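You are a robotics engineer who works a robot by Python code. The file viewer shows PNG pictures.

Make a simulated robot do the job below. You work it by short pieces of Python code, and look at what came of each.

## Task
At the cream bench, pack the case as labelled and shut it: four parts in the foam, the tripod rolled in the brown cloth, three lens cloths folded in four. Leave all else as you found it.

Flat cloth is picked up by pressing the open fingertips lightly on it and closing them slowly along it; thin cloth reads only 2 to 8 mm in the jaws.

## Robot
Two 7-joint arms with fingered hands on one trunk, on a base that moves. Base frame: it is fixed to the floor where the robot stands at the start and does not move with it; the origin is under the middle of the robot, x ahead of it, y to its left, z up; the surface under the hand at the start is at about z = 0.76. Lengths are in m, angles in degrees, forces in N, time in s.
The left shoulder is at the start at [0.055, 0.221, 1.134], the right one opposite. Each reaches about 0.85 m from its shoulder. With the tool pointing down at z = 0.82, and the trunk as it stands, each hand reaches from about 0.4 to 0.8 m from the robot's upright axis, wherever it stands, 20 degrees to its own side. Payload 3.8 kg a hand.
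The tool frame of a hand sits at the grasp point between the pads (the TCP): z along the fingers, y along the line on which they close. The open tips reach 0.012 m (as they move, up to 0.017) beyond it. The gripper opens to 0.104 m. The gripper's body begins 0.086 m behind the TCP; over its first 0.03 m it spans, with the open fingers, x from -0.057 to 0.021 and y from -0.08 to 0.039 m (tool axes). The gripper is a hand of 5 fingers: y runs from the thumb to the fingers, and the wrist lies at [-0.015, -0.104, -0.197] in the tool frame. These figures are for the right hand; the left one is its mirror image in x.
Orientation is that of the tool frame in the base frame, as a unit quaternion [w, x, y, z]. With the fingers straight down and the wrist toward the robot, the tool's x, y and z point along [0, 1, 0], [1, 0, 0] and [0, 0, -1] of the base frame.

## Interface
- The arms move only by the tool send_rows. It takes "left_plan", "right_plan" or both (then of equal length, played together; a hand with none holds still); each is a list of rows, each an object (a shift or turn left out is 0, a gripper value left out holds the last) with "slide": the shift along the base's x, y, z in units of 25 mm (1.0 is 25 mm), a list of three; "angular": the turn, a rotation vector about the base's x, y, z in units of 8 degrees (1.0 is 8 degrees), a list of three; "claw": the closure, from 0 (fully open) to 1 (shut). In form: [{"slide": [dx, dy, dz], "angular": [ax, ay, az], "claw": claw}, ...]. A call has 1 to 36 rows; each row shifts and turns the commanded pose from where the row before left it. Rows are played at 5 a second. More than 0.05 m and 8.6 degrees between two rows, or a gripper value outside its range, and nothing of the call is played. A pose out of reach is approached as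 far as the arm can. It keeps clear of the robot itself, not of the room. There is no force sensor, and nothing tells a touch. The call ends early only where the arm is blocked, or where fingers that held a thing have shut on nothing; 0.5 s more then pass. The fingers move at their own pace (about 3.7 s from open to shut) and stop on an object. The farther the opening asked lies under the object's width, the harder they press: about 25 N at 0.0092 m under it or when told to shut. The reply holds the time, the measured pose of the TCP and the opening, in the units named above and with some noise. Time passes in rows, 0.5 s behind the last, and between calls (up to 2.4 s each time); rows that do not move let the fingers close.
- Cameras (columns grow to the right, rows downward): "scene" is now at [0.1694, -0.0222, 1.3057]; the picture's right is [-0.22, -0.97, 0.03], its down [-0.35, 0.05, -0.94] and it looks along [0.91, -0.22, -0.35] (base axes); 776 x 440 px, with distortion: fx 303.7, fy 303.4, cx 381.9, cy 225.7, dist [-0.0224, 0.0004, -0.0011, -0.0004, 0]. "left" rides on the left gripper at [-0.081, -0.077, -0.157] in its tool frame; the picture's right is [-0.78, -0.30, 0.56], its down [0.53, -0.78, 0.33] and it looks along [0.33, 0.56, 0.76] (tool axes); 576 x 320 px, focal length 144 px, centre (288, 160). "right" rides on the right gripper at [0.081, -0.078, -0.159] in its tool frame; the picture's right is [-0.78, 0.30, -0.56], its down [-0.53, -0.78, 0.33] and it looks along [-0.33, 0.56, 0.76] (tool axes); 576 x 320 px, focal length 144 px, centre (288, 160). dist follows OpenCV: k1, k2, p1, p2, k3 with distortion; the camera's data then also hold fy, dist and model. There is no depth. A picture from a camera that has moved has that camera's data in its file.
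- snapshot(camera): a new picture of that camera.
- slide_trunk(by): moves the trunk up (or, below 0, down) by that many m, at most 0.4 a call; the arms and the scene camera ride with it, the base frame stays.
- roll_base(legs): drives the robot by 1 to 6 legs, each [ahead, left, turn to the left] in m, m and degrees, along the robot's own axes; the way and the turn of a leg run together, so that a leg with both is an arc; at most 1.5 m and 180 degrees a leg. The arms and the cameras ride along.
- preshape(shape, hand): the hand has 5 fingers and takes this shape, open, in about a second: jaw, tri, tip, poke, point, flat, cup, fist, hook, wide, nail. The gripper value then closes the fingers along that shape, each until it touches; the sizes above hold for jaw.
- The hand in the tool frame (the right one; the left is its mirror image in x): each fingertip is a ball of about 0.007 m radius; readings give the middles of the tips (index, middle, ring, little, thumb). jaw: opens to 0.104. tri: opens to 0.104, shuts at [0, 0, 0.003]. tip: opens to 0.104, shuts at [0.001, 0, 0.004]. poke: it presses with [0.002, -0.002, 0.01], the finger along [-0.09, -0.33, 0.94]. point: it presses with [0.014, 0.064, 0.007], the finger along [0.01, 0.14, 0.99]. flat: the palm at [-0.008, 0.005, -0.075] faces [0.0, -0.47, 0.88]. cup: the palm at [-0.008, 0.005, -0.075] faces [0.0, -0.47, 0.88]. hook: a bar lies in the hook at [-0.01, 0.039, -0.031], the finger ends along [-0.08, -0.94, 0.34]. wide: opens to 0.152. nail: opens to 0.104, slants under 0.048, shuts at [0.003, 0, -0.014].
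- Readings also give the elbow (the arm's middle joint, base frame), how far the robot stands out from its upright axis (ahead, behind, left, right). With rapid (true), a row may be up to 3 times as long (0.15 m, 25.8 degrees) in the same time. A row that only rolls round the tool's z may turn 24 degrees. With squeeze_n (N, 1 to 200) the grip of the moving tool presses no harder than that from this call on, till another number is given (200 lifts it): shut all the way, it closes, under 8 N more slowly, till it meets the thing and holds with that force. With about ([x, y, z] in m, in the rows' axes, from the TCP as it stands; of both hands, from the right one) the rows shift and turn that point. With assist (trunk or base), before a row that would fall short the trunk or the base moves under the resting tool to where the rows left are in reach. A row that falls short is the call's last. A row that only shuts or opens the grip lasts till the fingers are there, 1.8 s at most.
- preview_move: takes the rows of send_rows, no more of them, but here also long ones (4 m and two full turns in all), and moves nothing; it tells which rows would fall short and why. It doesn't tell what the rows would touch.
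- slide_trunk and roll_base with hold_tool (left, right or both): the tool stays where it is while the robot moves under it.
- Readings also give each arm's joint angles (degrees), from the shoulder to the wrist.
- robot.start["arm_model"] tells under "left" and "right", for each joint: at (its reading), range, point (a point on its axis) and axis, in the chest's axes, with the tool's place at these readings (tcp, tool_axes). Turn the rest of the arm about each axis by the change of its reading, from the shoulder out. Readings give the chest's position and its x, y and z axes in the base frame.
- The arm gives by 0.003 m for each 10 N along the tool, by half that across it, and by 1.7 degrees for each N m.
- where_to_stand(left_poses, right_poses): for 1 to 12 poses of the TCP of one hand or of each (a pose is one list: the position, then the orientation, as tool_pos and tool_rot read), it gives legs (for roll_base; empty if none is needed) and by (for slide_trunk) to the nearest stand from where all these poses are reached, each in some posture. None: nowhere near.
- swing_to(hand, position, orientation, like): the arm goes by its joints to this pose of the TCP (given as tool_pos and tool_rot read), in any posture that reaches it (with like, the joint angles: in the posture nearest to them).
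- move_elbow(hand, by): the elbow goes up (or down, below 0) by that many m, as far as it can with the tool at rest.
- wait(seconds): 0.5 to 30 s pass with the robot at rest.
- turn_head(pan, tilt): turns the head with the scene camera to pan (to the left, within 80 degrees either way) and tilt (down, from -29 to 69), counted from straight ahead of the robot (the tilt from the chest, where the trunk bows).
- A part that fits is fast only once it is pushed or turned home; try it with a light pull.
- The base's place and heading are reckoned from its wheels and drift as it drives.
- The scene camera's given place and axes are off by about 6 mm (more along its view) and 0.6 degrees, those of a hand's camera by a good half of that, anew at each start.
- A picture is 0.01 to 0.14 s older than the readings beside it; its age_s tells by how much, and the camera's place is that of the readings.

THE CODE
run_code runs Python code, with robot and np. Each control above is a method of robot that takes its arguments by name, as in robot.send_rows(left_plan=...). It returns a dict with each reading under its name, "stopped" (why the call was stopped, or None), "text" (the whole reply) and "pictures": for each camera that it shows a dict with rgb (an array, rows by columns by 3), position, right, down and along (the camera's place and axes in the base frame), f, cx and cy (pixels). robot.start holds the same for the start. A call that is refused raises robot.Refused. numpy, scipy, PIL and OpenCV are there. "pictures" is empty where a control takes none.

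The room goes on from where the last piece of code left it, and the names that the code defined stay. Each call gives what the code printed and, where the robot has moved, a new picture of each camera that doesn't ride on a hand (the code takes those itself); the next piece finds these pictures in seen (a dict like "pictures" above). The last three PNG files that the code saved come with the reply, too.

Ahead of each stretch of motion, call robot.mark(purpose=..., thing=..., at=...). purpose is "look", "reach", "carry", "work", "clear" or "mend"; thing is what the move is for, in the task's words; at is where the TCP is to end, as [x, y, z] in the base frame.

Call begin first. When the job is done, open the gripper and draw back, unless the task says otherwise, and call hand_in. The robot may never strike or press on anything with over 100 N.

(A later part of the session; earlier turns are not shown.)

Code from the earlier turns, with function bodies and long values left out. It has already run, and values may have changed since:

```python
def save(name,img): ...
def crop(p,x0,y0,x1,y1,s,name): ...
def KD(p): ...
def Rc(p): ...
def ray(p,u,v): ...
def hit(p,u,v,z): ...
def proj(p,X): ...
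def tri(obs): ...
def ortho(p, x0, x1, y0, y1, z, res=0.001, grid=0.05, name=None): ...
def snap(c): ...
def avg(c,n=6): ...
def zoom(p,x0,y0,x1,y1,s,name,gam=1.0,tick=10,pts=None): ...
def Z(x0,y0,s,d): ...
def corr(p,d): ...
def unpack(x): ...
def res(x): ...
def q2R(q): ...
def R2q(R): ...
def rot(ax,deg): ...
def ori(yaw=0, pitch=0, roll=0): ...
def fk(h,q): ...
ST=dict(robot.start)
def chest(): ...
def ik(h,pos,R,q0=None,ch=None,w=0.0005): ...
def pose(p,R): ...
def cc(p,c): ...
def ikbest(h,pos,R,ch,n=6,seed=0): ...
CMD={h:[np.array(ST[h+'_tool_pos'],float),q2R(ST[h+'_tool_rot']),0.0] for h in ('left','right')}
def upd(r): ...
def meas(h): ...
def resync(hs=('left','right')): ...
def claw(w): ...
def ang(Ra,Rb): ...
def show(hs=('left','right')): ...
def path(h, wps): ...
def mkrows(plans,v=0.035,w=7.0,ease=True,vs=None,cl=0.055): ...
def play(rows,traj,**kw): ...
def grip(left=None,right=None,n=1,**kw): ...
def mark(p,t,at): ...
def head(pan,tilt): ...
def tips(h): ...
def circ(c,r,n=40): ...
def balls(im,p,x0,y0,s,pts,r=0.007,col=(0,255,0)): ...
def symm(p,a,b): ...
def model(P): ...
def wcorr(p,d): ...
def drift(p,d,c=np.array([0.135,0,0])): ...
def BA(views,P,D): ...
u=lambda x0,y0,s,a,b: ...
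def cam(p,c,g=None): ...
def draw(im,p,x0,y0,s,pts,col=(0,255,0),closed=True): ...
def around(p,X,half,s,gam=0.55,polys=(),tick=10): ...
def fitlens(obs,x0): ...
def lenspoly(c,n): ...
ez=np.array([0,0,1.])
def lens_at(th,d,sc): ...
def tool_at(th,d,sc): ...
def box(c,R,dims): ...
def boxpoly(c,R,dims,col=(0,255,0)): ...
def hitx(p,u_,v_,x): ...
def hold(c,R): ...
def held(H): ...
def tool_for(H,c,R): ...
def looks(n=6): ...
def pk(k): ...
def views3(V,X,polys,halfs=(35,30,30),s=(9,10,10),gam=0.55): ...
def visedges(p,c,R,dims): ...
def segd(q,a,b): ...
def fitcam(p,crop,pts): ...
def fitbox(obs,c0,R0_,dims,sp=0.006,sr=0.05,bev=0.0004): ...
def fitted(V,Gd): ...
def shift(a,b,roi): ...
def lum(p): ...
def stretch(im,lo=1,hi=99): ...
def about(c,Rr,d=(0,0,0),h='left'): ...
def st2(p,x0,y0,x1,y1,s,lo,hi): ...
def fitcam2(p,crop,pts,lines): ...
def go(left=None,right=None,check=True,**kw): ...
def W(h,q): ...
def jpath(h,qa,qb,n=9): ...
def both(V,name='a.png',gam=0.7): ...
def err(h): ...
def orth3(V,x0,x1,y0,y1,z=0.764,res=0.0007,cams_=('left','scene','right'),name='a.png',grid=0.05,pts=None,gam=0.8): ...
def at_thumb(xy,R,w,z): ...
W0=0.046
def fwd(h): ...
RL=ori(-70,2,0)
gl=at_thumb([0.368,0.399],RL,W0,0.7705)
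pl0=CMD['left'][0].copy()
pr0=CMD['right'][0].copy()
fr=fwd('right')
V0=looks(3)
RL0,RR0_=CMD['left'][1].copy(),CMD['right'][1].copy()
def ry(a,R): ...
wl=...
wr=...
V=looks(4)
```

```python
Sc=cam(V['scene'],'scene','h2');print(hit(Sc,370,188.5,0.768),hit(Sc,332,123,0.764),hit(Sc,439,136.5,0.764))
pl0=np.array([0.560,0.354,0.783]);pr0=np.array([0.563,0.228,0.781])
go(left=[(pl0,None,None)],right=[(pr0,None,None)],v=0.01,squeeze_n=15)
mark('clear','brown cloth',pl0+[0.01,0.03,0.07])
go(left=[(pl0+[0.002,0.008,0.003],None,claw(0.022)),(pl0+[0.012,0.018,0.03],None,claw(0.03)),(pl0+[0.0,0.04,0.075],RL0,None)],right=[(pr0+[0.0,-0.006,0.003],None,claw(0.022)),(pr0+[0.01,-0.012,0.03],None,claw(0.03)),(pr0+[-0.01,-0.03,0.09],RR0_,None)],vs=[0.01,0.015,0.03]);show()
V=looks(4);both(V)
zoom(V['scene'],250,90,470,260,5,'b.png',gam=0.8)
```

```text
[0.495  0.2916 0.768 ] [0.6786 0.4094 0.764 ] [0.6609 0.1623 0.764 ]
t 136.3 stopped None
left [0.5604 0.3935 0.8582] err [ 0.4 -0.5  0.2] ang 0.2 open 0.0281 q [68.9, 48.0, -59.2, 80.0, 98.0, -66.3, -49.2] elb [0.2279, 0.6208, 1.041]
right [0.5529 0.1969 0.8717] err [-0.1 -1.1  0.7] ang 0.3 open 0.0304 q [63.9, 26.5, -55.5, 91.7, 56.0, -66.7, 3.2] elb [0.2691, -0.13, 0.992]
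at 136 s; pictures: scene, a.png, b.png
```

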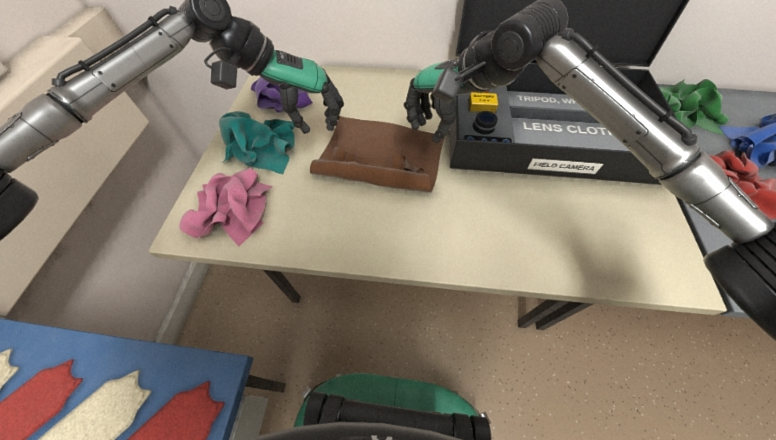

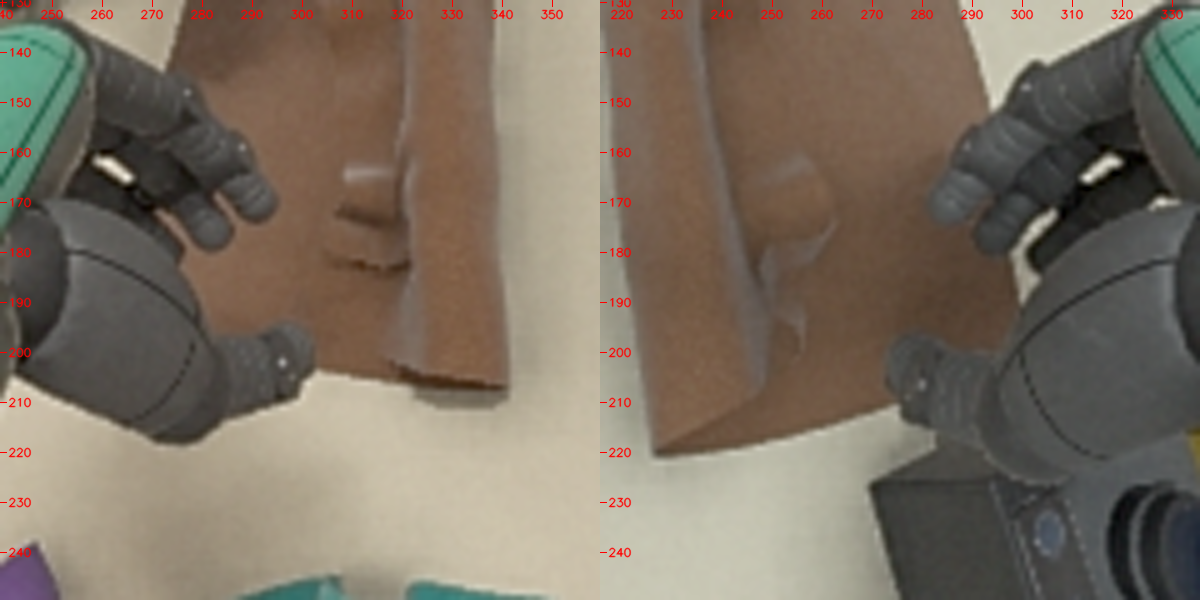

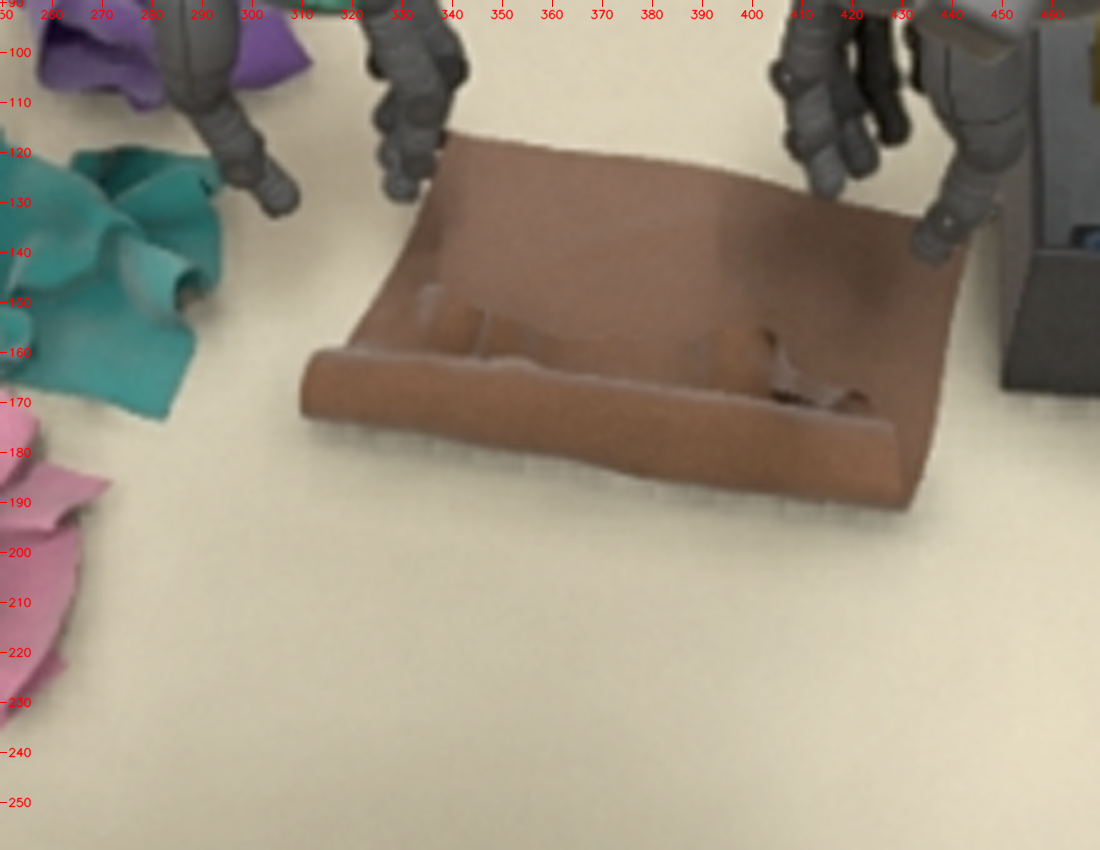

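```python
Sc=cam(V['scene'],'scene','h2')
print('roll near-bottom',hit(Sc,312,172.5,0.768),hit(Sc,429,191,0.768),'top',hit(Sc,316,160,0.792),hit(Sc,426,175,0.792),'far corners',hit(Sc,338,115.5,0.764),hit(Sc,443,135,0.764))
RF=ori(-5,28,0)
mark('reach','tripod in the brown cloth',[0.455,0.285,0.80])
go(left=[([0.50,0.33,0.85],ori(-35,14,0),None),([0.455,0.285,0.83],RF,None)],right=[([0.51,0.11,0.905],ori(60,4,0),None),([0.47,0.02,0.90],ori(70,10,0),claw(0.07))])
upd(robot.preshape(shape='flat',hand='left'));CMD['left'][2]=0.0
show();print(ST['left_fingertips']);print(tips('left'))
V=looks(4)
zoom(V['right'],100,20,400,220,4,'a.png',gam=0.7,tick=20,pts=None)
zoom(V['left'],150,60,450,300,4,'b.png',gam=0.7,tick=20)
```

```text
roll near-bottom [0.5226 0.4159 0.768 ] [0.5026 0.1768 0.768 ] top [0.5355 0.4056 0.792 ] [0.5215 0.1861 0.792 ] far corners [0.7065 0.4011 0.764 ] [0.6671 0.1536 0.764 ]
t 140.6 stopped None
left [0.4548 0.2842 0.8306] err [-0.2 -0.8  0.6] ang 0.2 open 0.0959 q [31.5, 46.1, -59.6, 130.8, -17.3, -69.8, 70.9] elb [0.1339, 0.6139, 0.9361]
right [0.4703 0.0193 0.9005] err [ 0.3 -0.7  0.5] ang 0.1 open 0.0686 q [45.7, 60.9, -35.4, 107.7, 98.5, -63.9, -40.9] elb [0.1509, -0.2681, 1.0221]
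[[-0.0109, 0.0918, -0.0194], [0.0098, 0.1026, -0.0159], [0.0319, 0.0922, -0.0186], [0.0526, 0.0703, -0.0295], [-0.0463, 0.0534, -0.0461]]
[[0.5257 0.2669 0.8905]
 [0.5387 0.2866 0.8925]
 [0.5303 0.3095 0.89  ]
 [0.5077 0.3323 0.8895]
 [0.4763 0.2358 0.8963]]
at 141 s; pictures: scene, a.png, b.png
```

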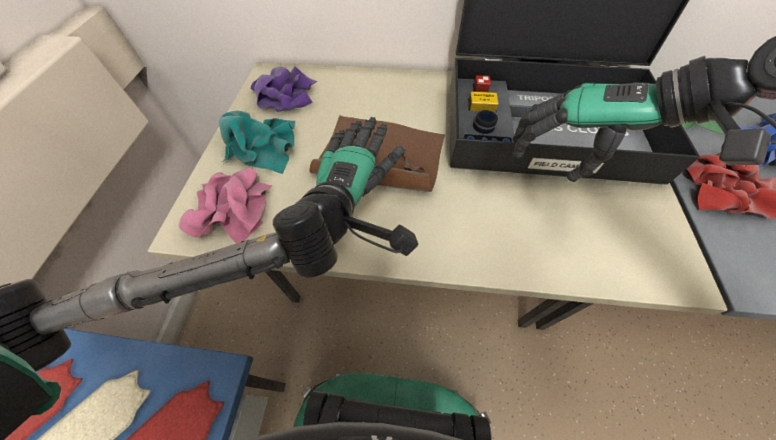

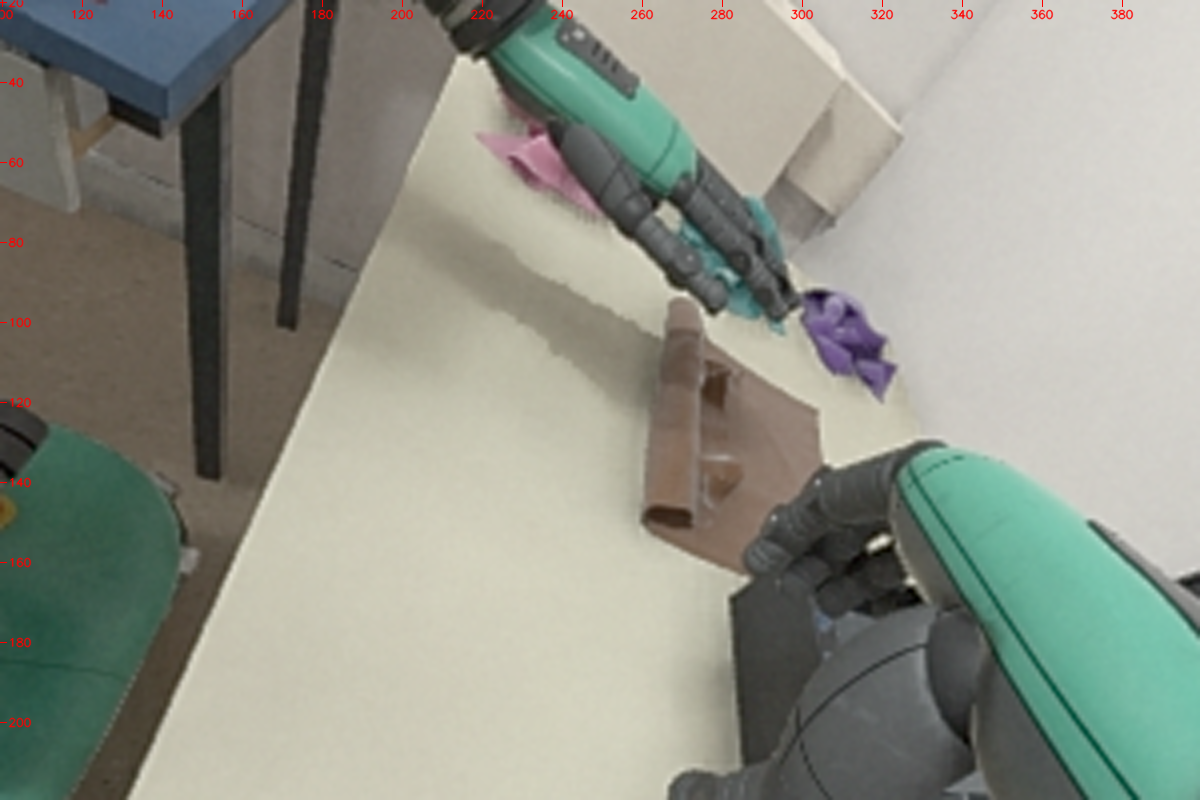

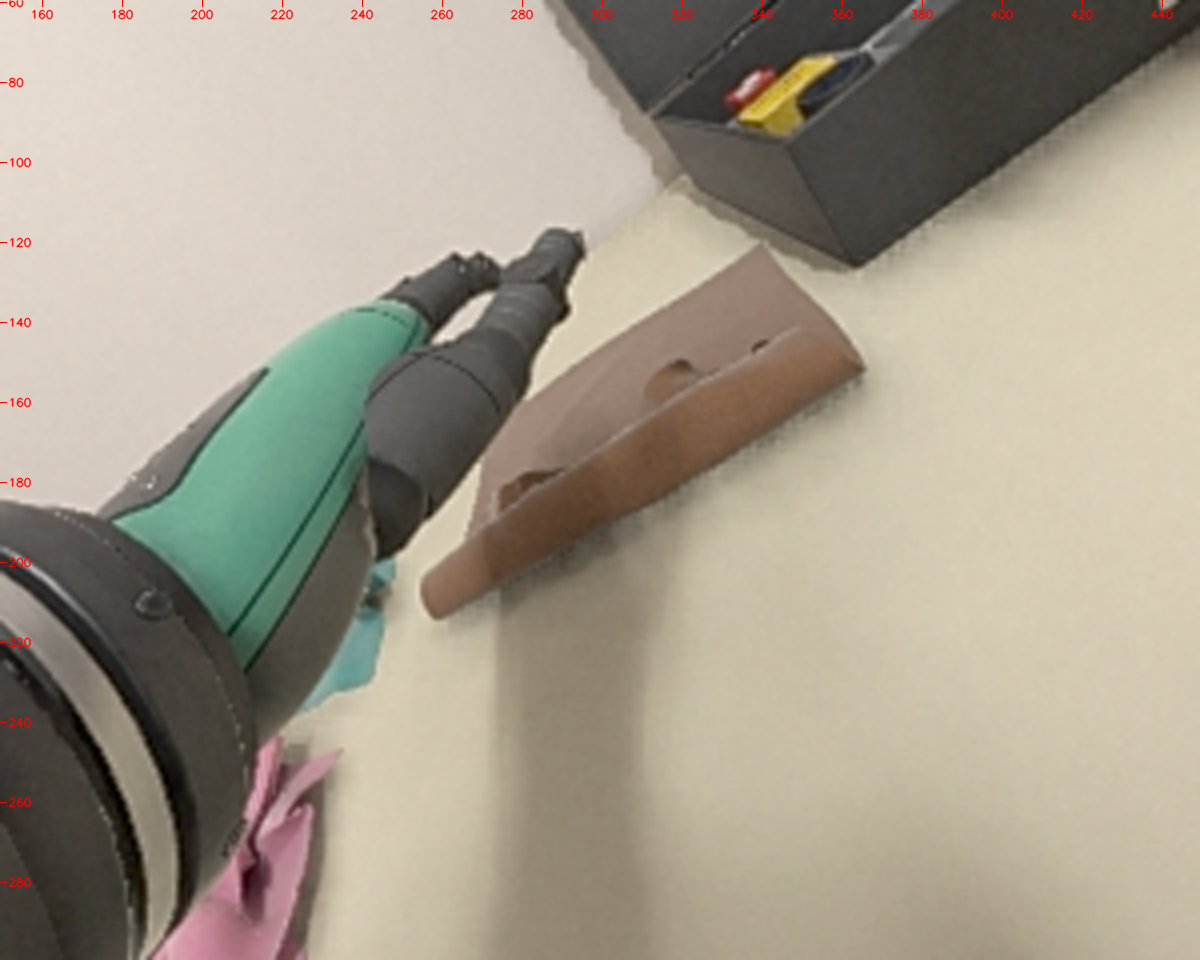

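```python
RF=ori(-6,34,0)
pf=np.array([0.476,0.280,0.735])
mark('reach','tripod in the brown cloth',pf)
go(left=[(pf+[-0.003,0,0.03],RF,None),(pf,RF,None)],vs=[0.03,0.012]);show(['left']);print(tips('left'))
for i in range(3):
    if err('left')[2]>0.002: break
    go(left=[(CMD['left'][0]+[0,0,-0.004],None,None)],v=0.004);show(['left']);print(tips('left')[:,2])
V=looks(4)
zoom(V['right'],180,60,340,180,7,'a.png',gam=0.7,tick=20)
```

```text
t 142.8 stopped None
left [0.4766 0.2803 0.7361] err [0.6 0.3 1.1] ang 0.2 open 0.0 q [26.4, 41.2, -64.8, 112.0, -39.3, -55.5, 86.9] elb [0.1192, 0.5931, 0.912]
[[0.5408 0.2613 0.809 ]
 [0.5544 0.2827 0.8111]
 [0.5476 0.3058 0.811 ]
 [0.5251 0.3298 0.8081]
 [0.4927 0.2374 0.8061]]
t 143.5 stopped None
left [0.476  0.2801 0.7318] err [0.  0.1 0.8] ang 0.3 open 0.0 q [26.1, 41.0, -64.8, 111.3, -40.0, -55.2, 87.5] elb [0.1181, 0.592, 0.9109]
[0.8047 0.8068 0.8066 0.8038 0.8018]
t 144.2 stopped None
left [0.4763 0.2799 0.7275] err [ 0.3 -0.1  0.5] ang 0.2 open 0.0 q [25.9, 40.6, -64.9, 110.5, -40.6, -54.8, 88.0] elb [0.1169, 0.5897, 0.9099]
[0.8003 0.8024 0.8023 0.7995 0.7974]
t 144.9 stopped None
left [0.4759 0.2797 0.724 ] err [-0.1 -0.3  1. ] ang 0.3 open 0.0 q [25.6, 40.4, -65.0, 109.9, -41.3, -54.6, 88.4] elb [0.1159, 0.589, 0.909]
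[0.7969 0.799  0.7988 0.796  0.794 ]
at 145 s; pictures: scene, a.png
```

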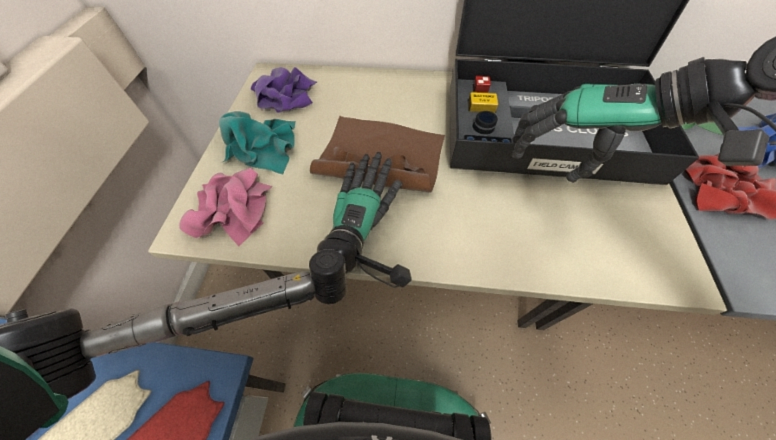

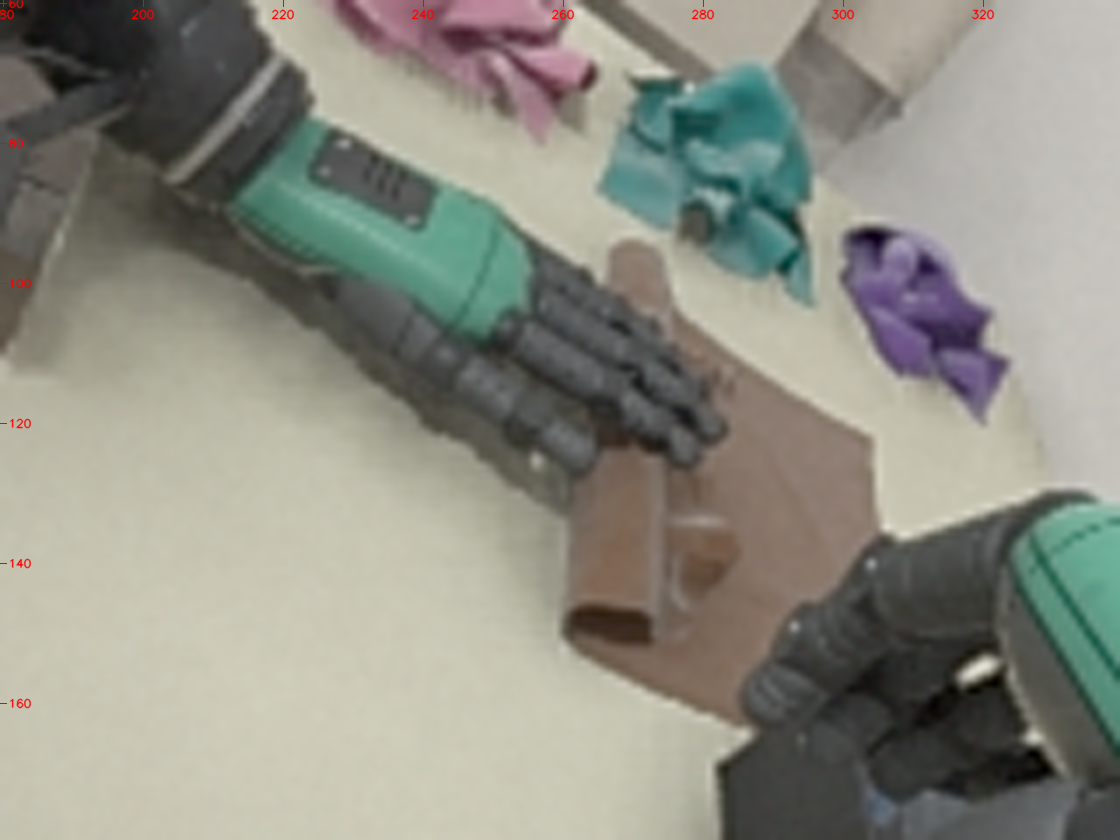

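```python
fd=rot('z',-6)@np.array([1,0,0.])
cpt=np.array([0.53,0.283,0.792])
pa,Ra=about(cpt,rot(fd,-3.5),[0,-0.006,-0.005])
mark('work','tripod in the brown cloth',pa+fd*0.14)
go(left=[(pa,Ra,None)],v=0.005);show(['left']);print(tips('left')[:,2])
if err('left')[2]<0.0018: go(left=[(CMD['left'][0]+[0,0,-0.003],None,None)],v=0.004);show(['left']);print(tips('left')[:,2])
go(left=[(CMD['left'][0]+fd*0.06,None,None)],v=0.010);show(['left']);print(tips('left'))
V=looks(4)
zoom(V['right'],200,70,340,180,8,'a.png',gam=0.7,tick=20)
zoom(V['scene'],280,90,470,230,6,'b.png',gam=0.8)
```

```text
t 146.2 stopped None
left [0.4756 0.27   0.7218] err [0.  0.2 3.1] ang 1.0 open 0.0 q [24.8, 38.8, -64.5, 108.6, -43.2, -53.6, 91.4] elb [0.1149, 0.583, 0.903]
[0.798  0.7972 0.7959 0.7945 0.7939]
t 148.1 stopped None
left [0.5343 0.2636 0.7217] err [-0.9  0.   3. ] ang 0.8 open 0.0 q [31.5, 33.5, -63.2, 98.7, -38.3, -48.4, 89.6] elb [0.1468, 0.56, 0.9011]
[[0.5989 0.2487 0.7962]
 [0.6116 0.2704 0.797 ]
 [0.6036 0.2944 0.795 ]
 [0.582  0.318  0.7919]
 [0.55   0.2246 0.794 ]]
at 148 s; pictures: scene, a.png, b.png
```

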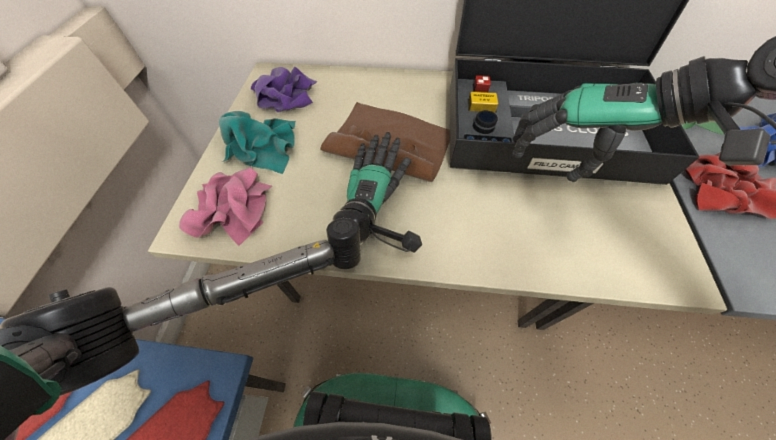

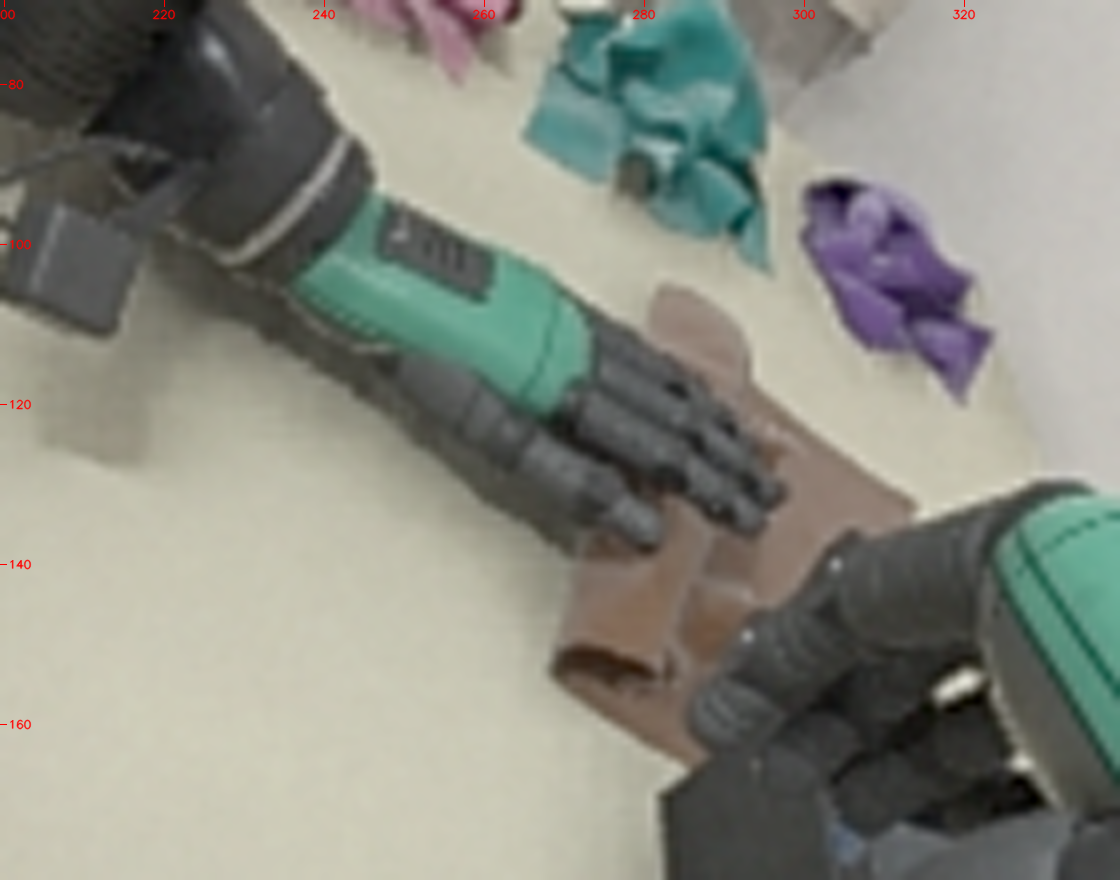

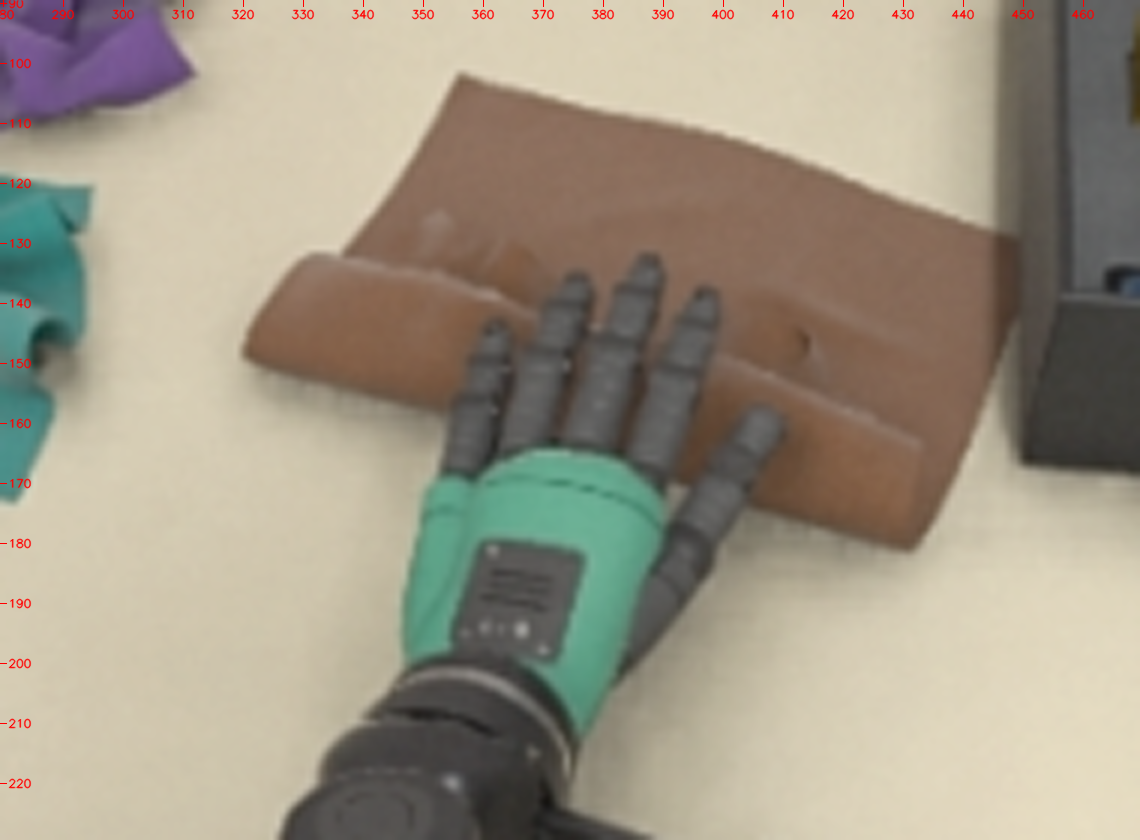

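```python
Sc=cam(V['scene'],'scene','h2');Rcam=cam(V['right'],'right')
pL,RLm=meas('left')
for a,b in[((705,293),(752,520)),((697,325),(722,503)),((683,372),(672,468)),((652,470),(565,405)),((765,420),(645,530))]:
    X_,e_=tri([(Sc,*u(280,90,6,*a)),(Rcam,*u(200,70,8,*b))]);print(X_,RLm.T@(X_-pL),e_)
print('near',hit(Sc,320,149,0.768),hit(Sc,432,181,0.768),'crest',hit(Sc,332,132,0.79),hit(Sc,362,138.5,0.79),hit(Sc,402,150,0.79),hit(Sc,433,163,0.785),'far',hit(Sc,356,101,0.764),hit(Sc,400,112,0.764),hit(Sc,449,129,0.764))
orth3(V,0.48,0.82,0.10,0.46,z=0.785,res=0.0008,cams_=('scene','right','left'))
```

```text
[0.6028 0.2506 0.7981] [-0.0102  0.1003 -0.0229] [array([-0. ,  1.2]), array([ 0.7, -0.2])]
[0.5873 0.2516 0.7984] [-0.0108  0.0877 -0.0319] [array([-0. ,  1.1]), array([ 0.7, -0.2])]
[0.5612 0.2534 0.802 ] [-0.0119  0.0682 -0.0498] [array([0. , 1.2]), array([ 0.8, -0.2])]
[0.5146 0.2577 0.8041] [-0.0125  0.0309 -0.0781] [array([0.1, 1.7]), array([ 1.1, -0.3])]
[0.5524 0.2252 0.7932] [-0.0403  0.0575 -0.0446] [array([0. , 0.9]), array([ 0.6, -0.1])]
near [0.5884 0.415  0.768 ] [0.527  0.1721 0.768 ] crest [0.6192 0.3918 0.79  ] [0.6066 0.3245 0.79  ] [0.5826 0.238  0.79  ] [0.559  0.1736 0.785 ] far [0.7624 0.3678 0.764 ] [0.7328 0.2565 0.764 ] [0.6866 0.1407 0.764 ]
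at 148 s; pictures: a.png
```

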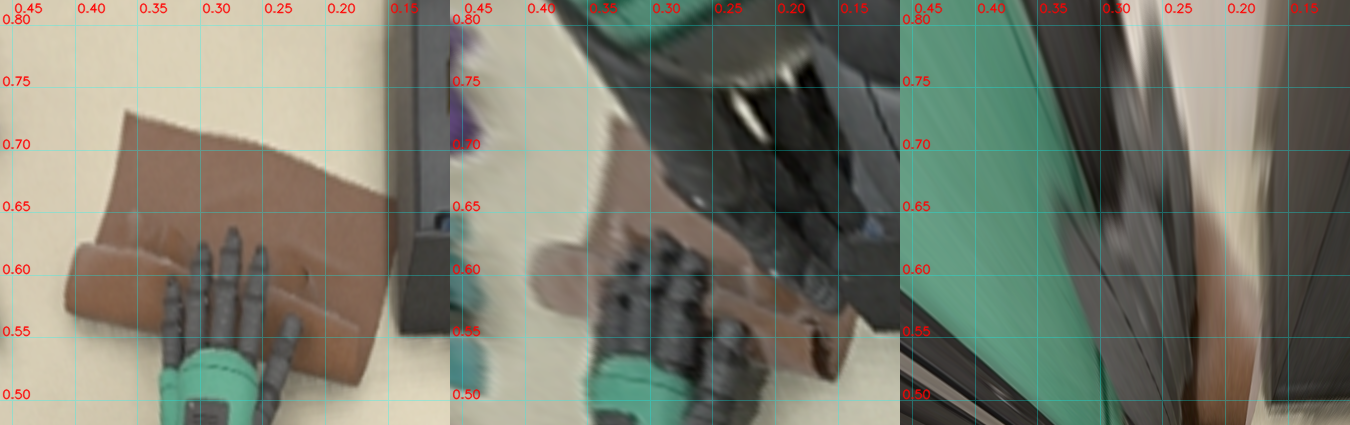

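```python
IDX=np.array([-0.0109,0.0918,-0.0194])
def flatpose(yaw,alpha,tilt):
    f=rot('z',yaw)@np.array([1,0,0.]);R=ori(yaw,38-alpha,0)
    t_=f*np.cos(np.radians(alpha))-ez*np.sin(np.radians(alpha));n_=f*np.sin(np.radians(alpha))+ez*np.cos(np.radians(alpha))
    return rot(t_,tilt)@R,f,t_,n_
RS,f_,t_,n_=flatpose(-15,25,4.5)
Lc=np.array([0.578,0.258,0.784])
T0=Lc+n_*0.0125+t_*0.004
ps=T0-RS@IDX
print((np.array(ST['left_fingertips'])@RS.T+ps-Lc)@np.array([t_,n_]).T)
mark('mend','tripod in the brown cloth',ps)
go(left=[(CMD['left'][0]+[-0.003,0,0.02],None,None),(ps+n_*0.016,RS,None),(ps,RS,None)],vs=[0.015,0.02,0.007]);show(['left'])
V0=looks(3)
en=err('left')@n_;print('press',en)
if en<0.002: go(left=[(CMD['left'][0]-n_*(0.004-max(en,0)),None,None)],v=0.004);show(['left'])
mark('work','tripod in the brown cloth',CMD['left'][0]+(f_+t_)*0.022)
go(left=[(CMD['left'][0]+(f_+t_)*0.022,None,None)],v=0.008);show(['left'])
V=looks(4)
save('a.png',np.hstack([zoom(v['right'],240,90,340,180,6,None,gam=0.7,tick=20) for v in(V0,V)]))
save('b.png',np.hstack([zoom(v['scene'],305,85,465,200,4,None,gam=0.8) for v in(V0,V)]))
```

```text
[[ 0.005   0.0182]
 [ 0.0152  0.0227]
 [ 0.005   0.0232]
 [-0.0188  0.0215]
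 [-0.0409  0.0094]]
t 150.7 stopped None
left [0.5089 0.2937 0.7549] err [-0.2  0.2 -0.2] ang 0.3 open 0.0 q [46.5, 45.0, -66.8, 110.6, 9.4, -54.8, 55.3] elb [0.182, 0.6078, 0.9621]
press -0.00025776148436462313
t 151.4 stopped None
left [0.508  0.2946 0.752 ] err [0.5 0.6 0.6] ang 0.2 open 0.0 q [46.1, 45.0, -66.8, 110.5, 9.0, -54.4, 55.5] elb [0.181, 0.6081, 0.9621]
t 153.3 stopped None
left [0.5481 0.2831 0.7428] err [ 0.1 -0.   0.7] ang 0.3 open 0.0 q [50.2, 39.1, -68.1, 100.2, 11.4, -51.1, 53.1] elb [0.2049, 0.584, 0.9579]
at 153 s; pictures: scene, a.png, b.png
```

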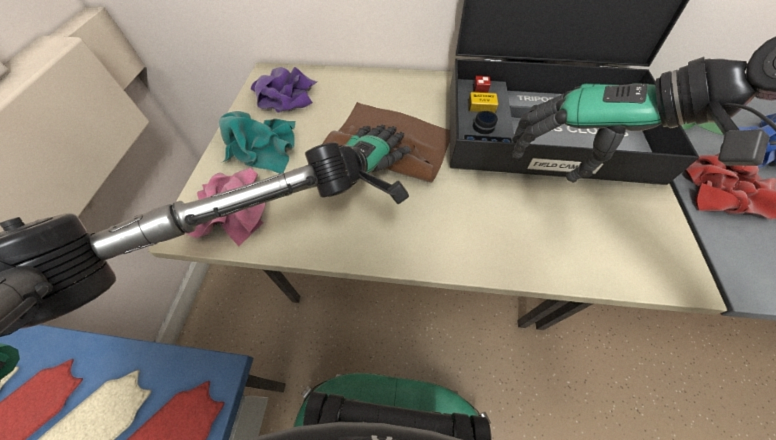

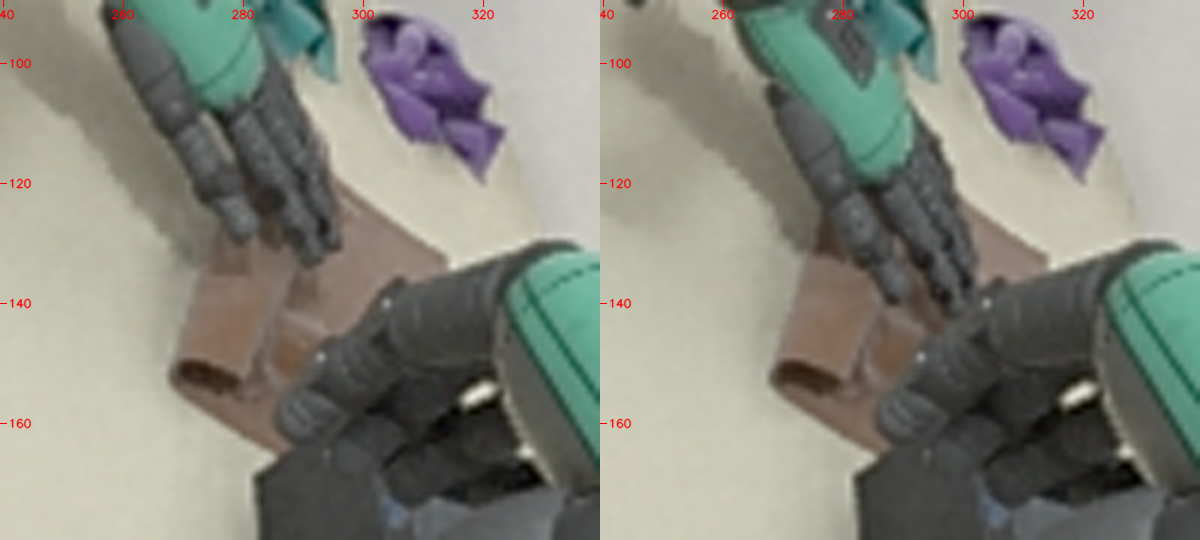

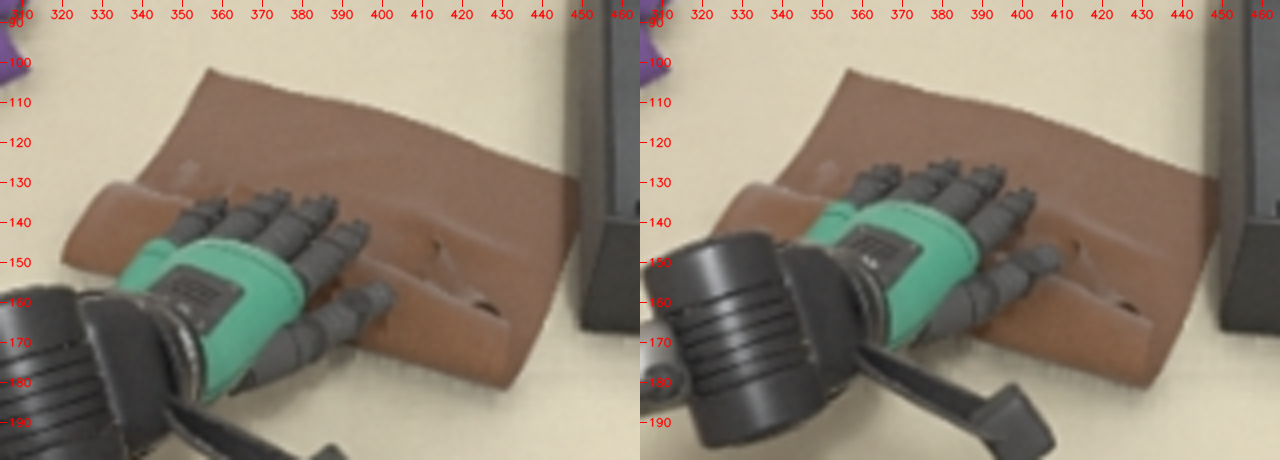

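```python
FLAT0=np.array(ST['left_fingertips']);print(FLAT0)
def defl(): return np.round(((np.array(ST['left_fingertips'])-FLAT0)@np.array([0,0.5,-0.866]))*1000,1)
RS,f_,t_,n_=flatpose(-15,25,3.0)
Lc=np.array([0.563,0.258,0.782])
ps=Lc+n_*0.009+t_*0.003-RS@IDX
mark('mend','tripod in the brown cloth',ps)
go(left=[(CMD['left'][0]+[-0.012,0.003,0.018],None,None),(ps+n_*0.016,RS,None),(ps,RS,None)],vs=[0.02,0.025,0.007]);show(['left']);print(defl())
if defl()[0]<3: go(left=[(CMD['left'][0]-n_*0.005,None,None)],v=0.005);show(['left']);print(defl())
V0=looks(3)
mark('work','tripod in the brown cloth',CMD['left'][0]+(f_+t_)*0.022)
go(left=[(CMD['left'][0]+(f_+t_)*0.022,None,None)],v=0.008);show(['left']);print(defl())
V=looks(4)
def cmp(V0,V):
    save('a.png',np.hstack([zoom(v['right'],240,90,340,180,6,None,gam=0.7,tick=20) for v in(V0,V)]))
    save('b.png',np.hstack([zoom(v['scene'],305,85,465,200,4,None,gam=0.8) for v in(V0,V)]))
cmp(V0,V)
```

```text
[[-0.0124  0.0962 -0.0234]
 [ 0.0104  0.1059 -0.0192]
 [ 0.0323  0.0982 -0.0235]
 [ 0.0552  0.0749 -0.0369]
 [-0.0412  0.056  -0.0465]]
t 155.0 stopped None
left [0.4916 0.2921 0.752 ] err [ 0.4 -0.3  2.1] ang 0.2 open 0.0 q [44.0, 46.2, -66.5, 113.5, 7.1, -55.4, 58.1] elb [0.172, 0.6129, 0.96]
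[1.2 1.6 0.  0.  0. ]
t 155.7 stopped None
left [0.4894 0.2928 0.7489] err [ 0.3 -0.2  3.5] ang 0.9 open 0.0959 q [43.1, 46.4, -66.5, 113.6, 5.7, -54.7, 58.8] elb [0.1688, 0.614, 0.959]
[1.9 3.5 0.  0.  0. ]
t 157.6 stopped None
left [0.53   0.282  0.7375] err [ 0.4 -0.1  1.4] ang 0.2 open 0.0 q [47.8, 40.4, -67.8, 103.4, 9.2, -52.1, 55.9] elb [0.1951, 0.5888, 0.9541]
[-0.1  0.1 -0.5  0.   0. ]
at 158 s; pictures: scene, a.png, b.png
```

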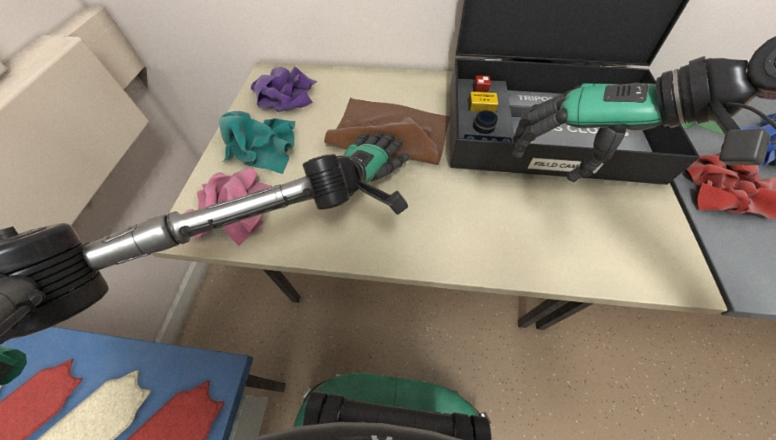

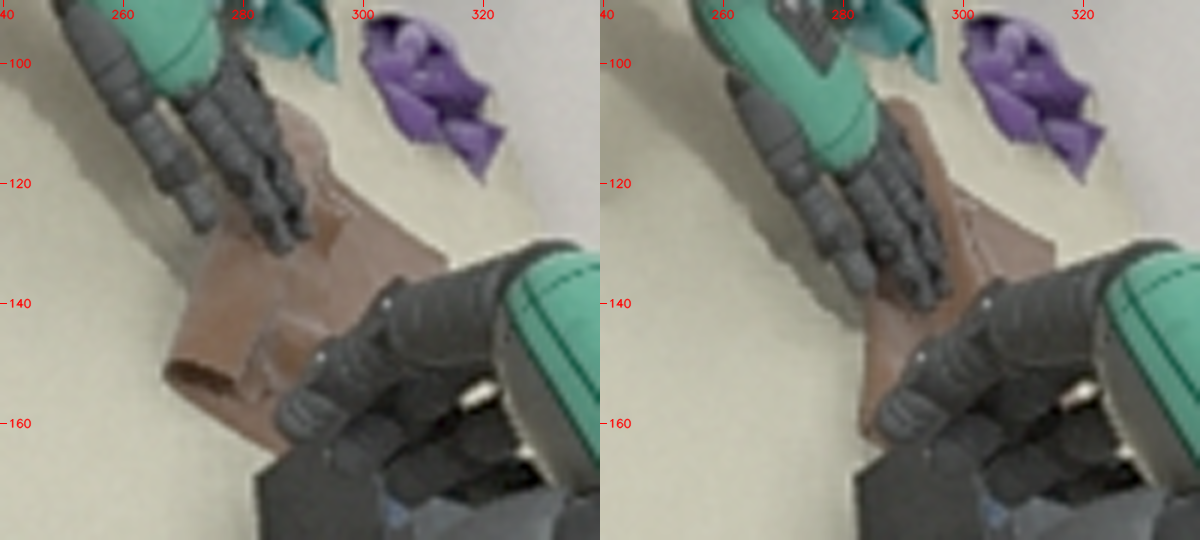

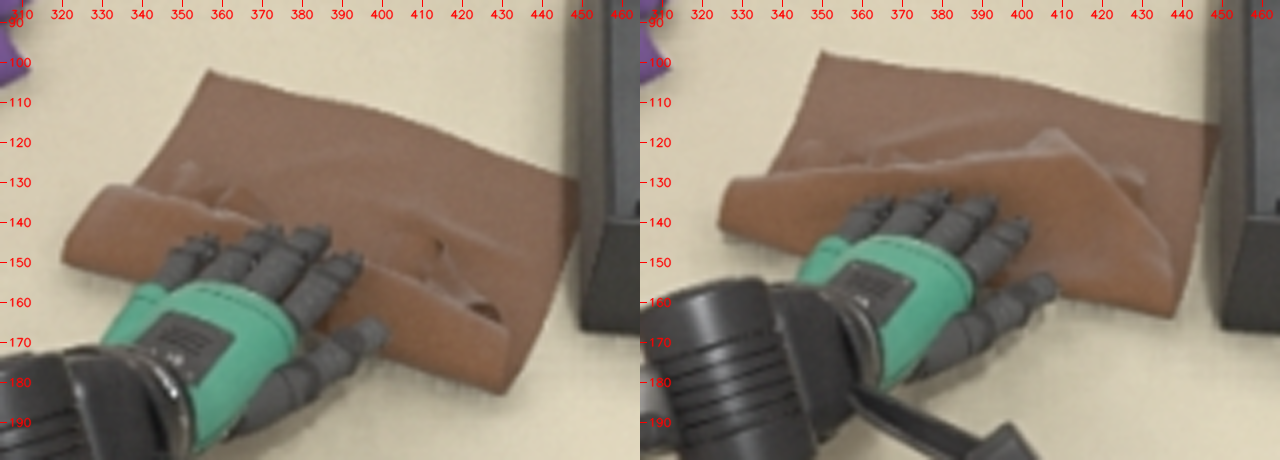

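```python
mark('mend','tripod in the brown cloth',[0.59,0.33,0.88])
go(left=[(CMD['left'][0]+[-0.004,0.0,0.03],None,None),([0.55,0.36,0.875],ori(-10,10,0),None)],vs=[0.02,0.035])
upd(robot.preshape(shape='jaw',hand='left'));CMD['left'][2]=0.0
V=looks(8);show(['left'])
zoom(V['scene'],305,80,465,185,8,'b.png',gam=0.8)
zoom(V['left'],250,60,420,200,7,'a.png',gam=0.8)
```

```text
t 160.6 stopped None
left [0.5501 0.3603 0.8761] err [0.1 0.3 1.1] ang 0.1 open 0.0987 q [58.6, 53.1, -57.3, 113.4, 35.2, -63.1, 47.7] elb [0.1941, 0.64, 1.0199]
at 161 s; pictures: scene, b.png, a.png
```

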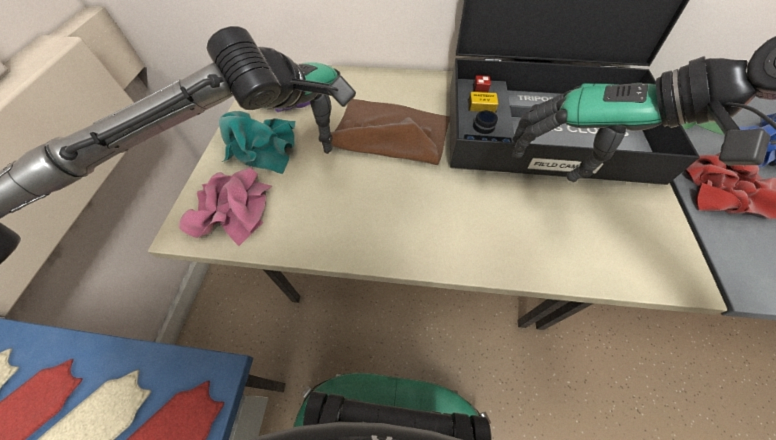

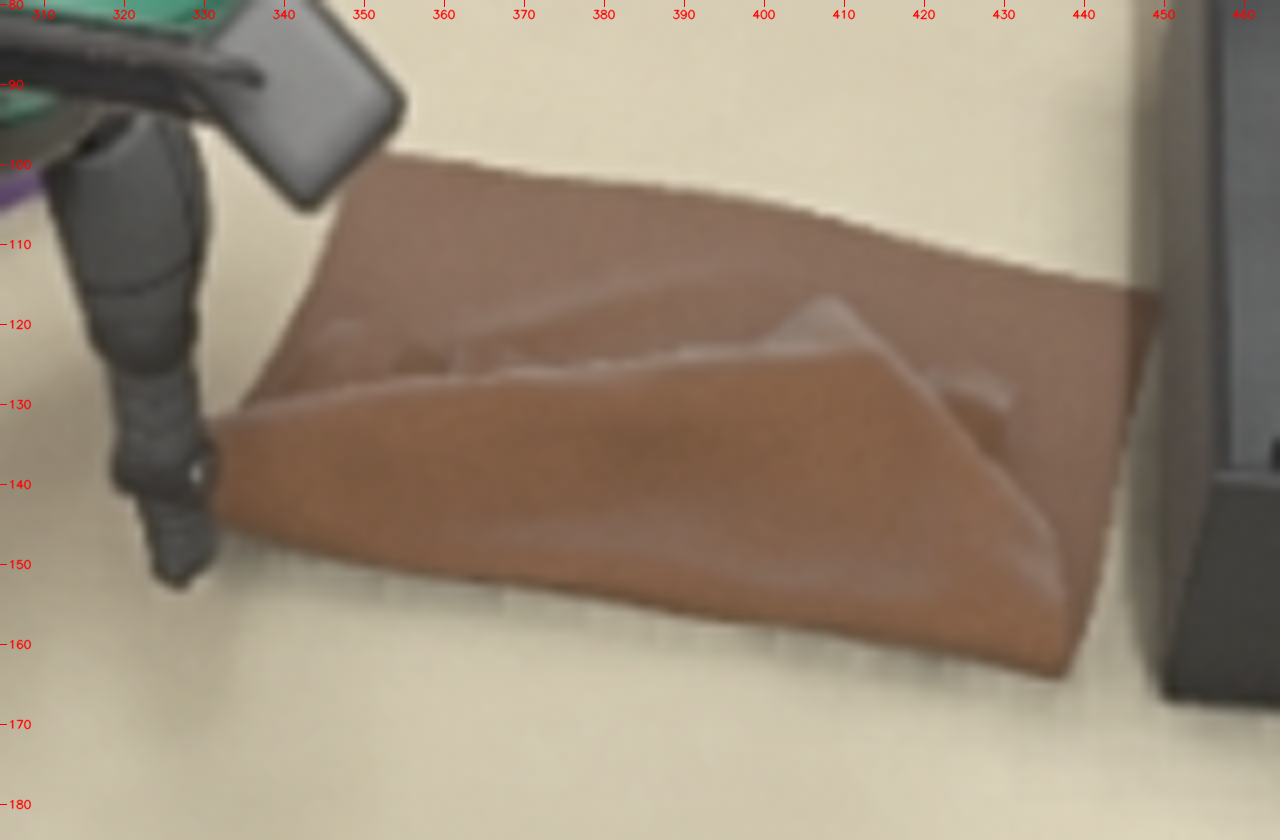

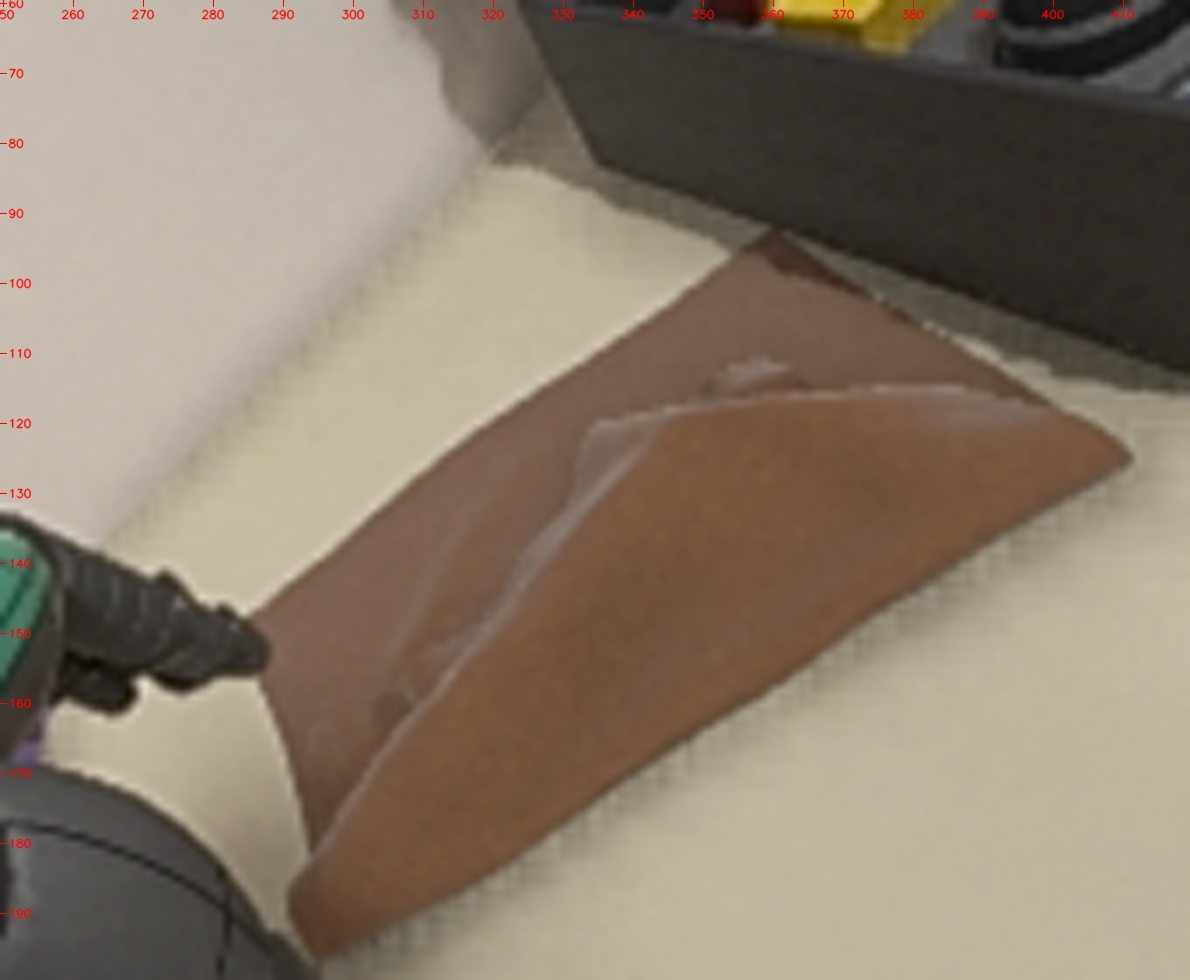

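```python
Sc=cam(V['scene'],'scene','h2');Lc_=cam(V['left'],'left');Rcam=cam(V['right'],'right')
for nm,a,b in[('front leg end',(832,298),(597,422)),('top leg end',(872,342),(668,410)),('near right',(1065,680),(1132,457)),('far right',(1162,293),(776,229))]:
    print(nm,tri([(Sc,*u(305,80,8,*a)),(Lc_,*u(250,60,7,*b))]))
for a in[(240,410),(400,380),(600,362),(780,347)]: print('crest',hit(Sc,*u(305,80,8,*a),0.791))
for b in[(300,880),(420,705),(540,570),(640,440)]: print('crestL',hit(Lc_,*u(250,60,7,*b),0.791))
for a in[(230,527),(500,582),(800,630)]: print('near',hit(Sc,*u(305,80,8,*a),0.767))
orth3(V,0.52,0.82,0.10,0.44,z=0.79,res=0.00075,cams_=('scene','left','right'))
zoom(V['right'],260,90,330,180,10,'b.png',gam=0.8)
```

```text
front leg end (array([0.6884, 0.2337, 0.7883]), [array([ 0. , -0.1]), array([0.1, 0.1])])
top leg end (array([0.6633, 0.2211, 0.7954]), [array([ 0.1, -0.2]), array([0.1, 0.2])])
near right (array([0.5742, 0.1622, 0.7673]), [array([ 0.3, -0.4]), array([0.1, 0.5])])
far right (array([0.7266, 0.1403, 0.767 ]), [array([-0. ,  0.2]), array([-0.1, -0.1])])
crest [0.6226 0.3868 0.791 ]
crest [0.6389 0.3463 0.791 ]
crest [0.6518 0.2936 0.791 ]
crest [0.6631 0.2459 0.791 ]
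crestL [0.6181 0.3956 0.791 ]
crestL [0.6414 0.334  0.791 ]
crestL [0.6521 0.2797 0.791 ]
crestL [0.6666 0.2313 0.791 ]
near [0.6035 0.3892 0.767 ]
near [0.5913 0.3128 0.767 ]
near [0.583 0.232 0.767]
at 161 s; pictures: a.png, b.png
```

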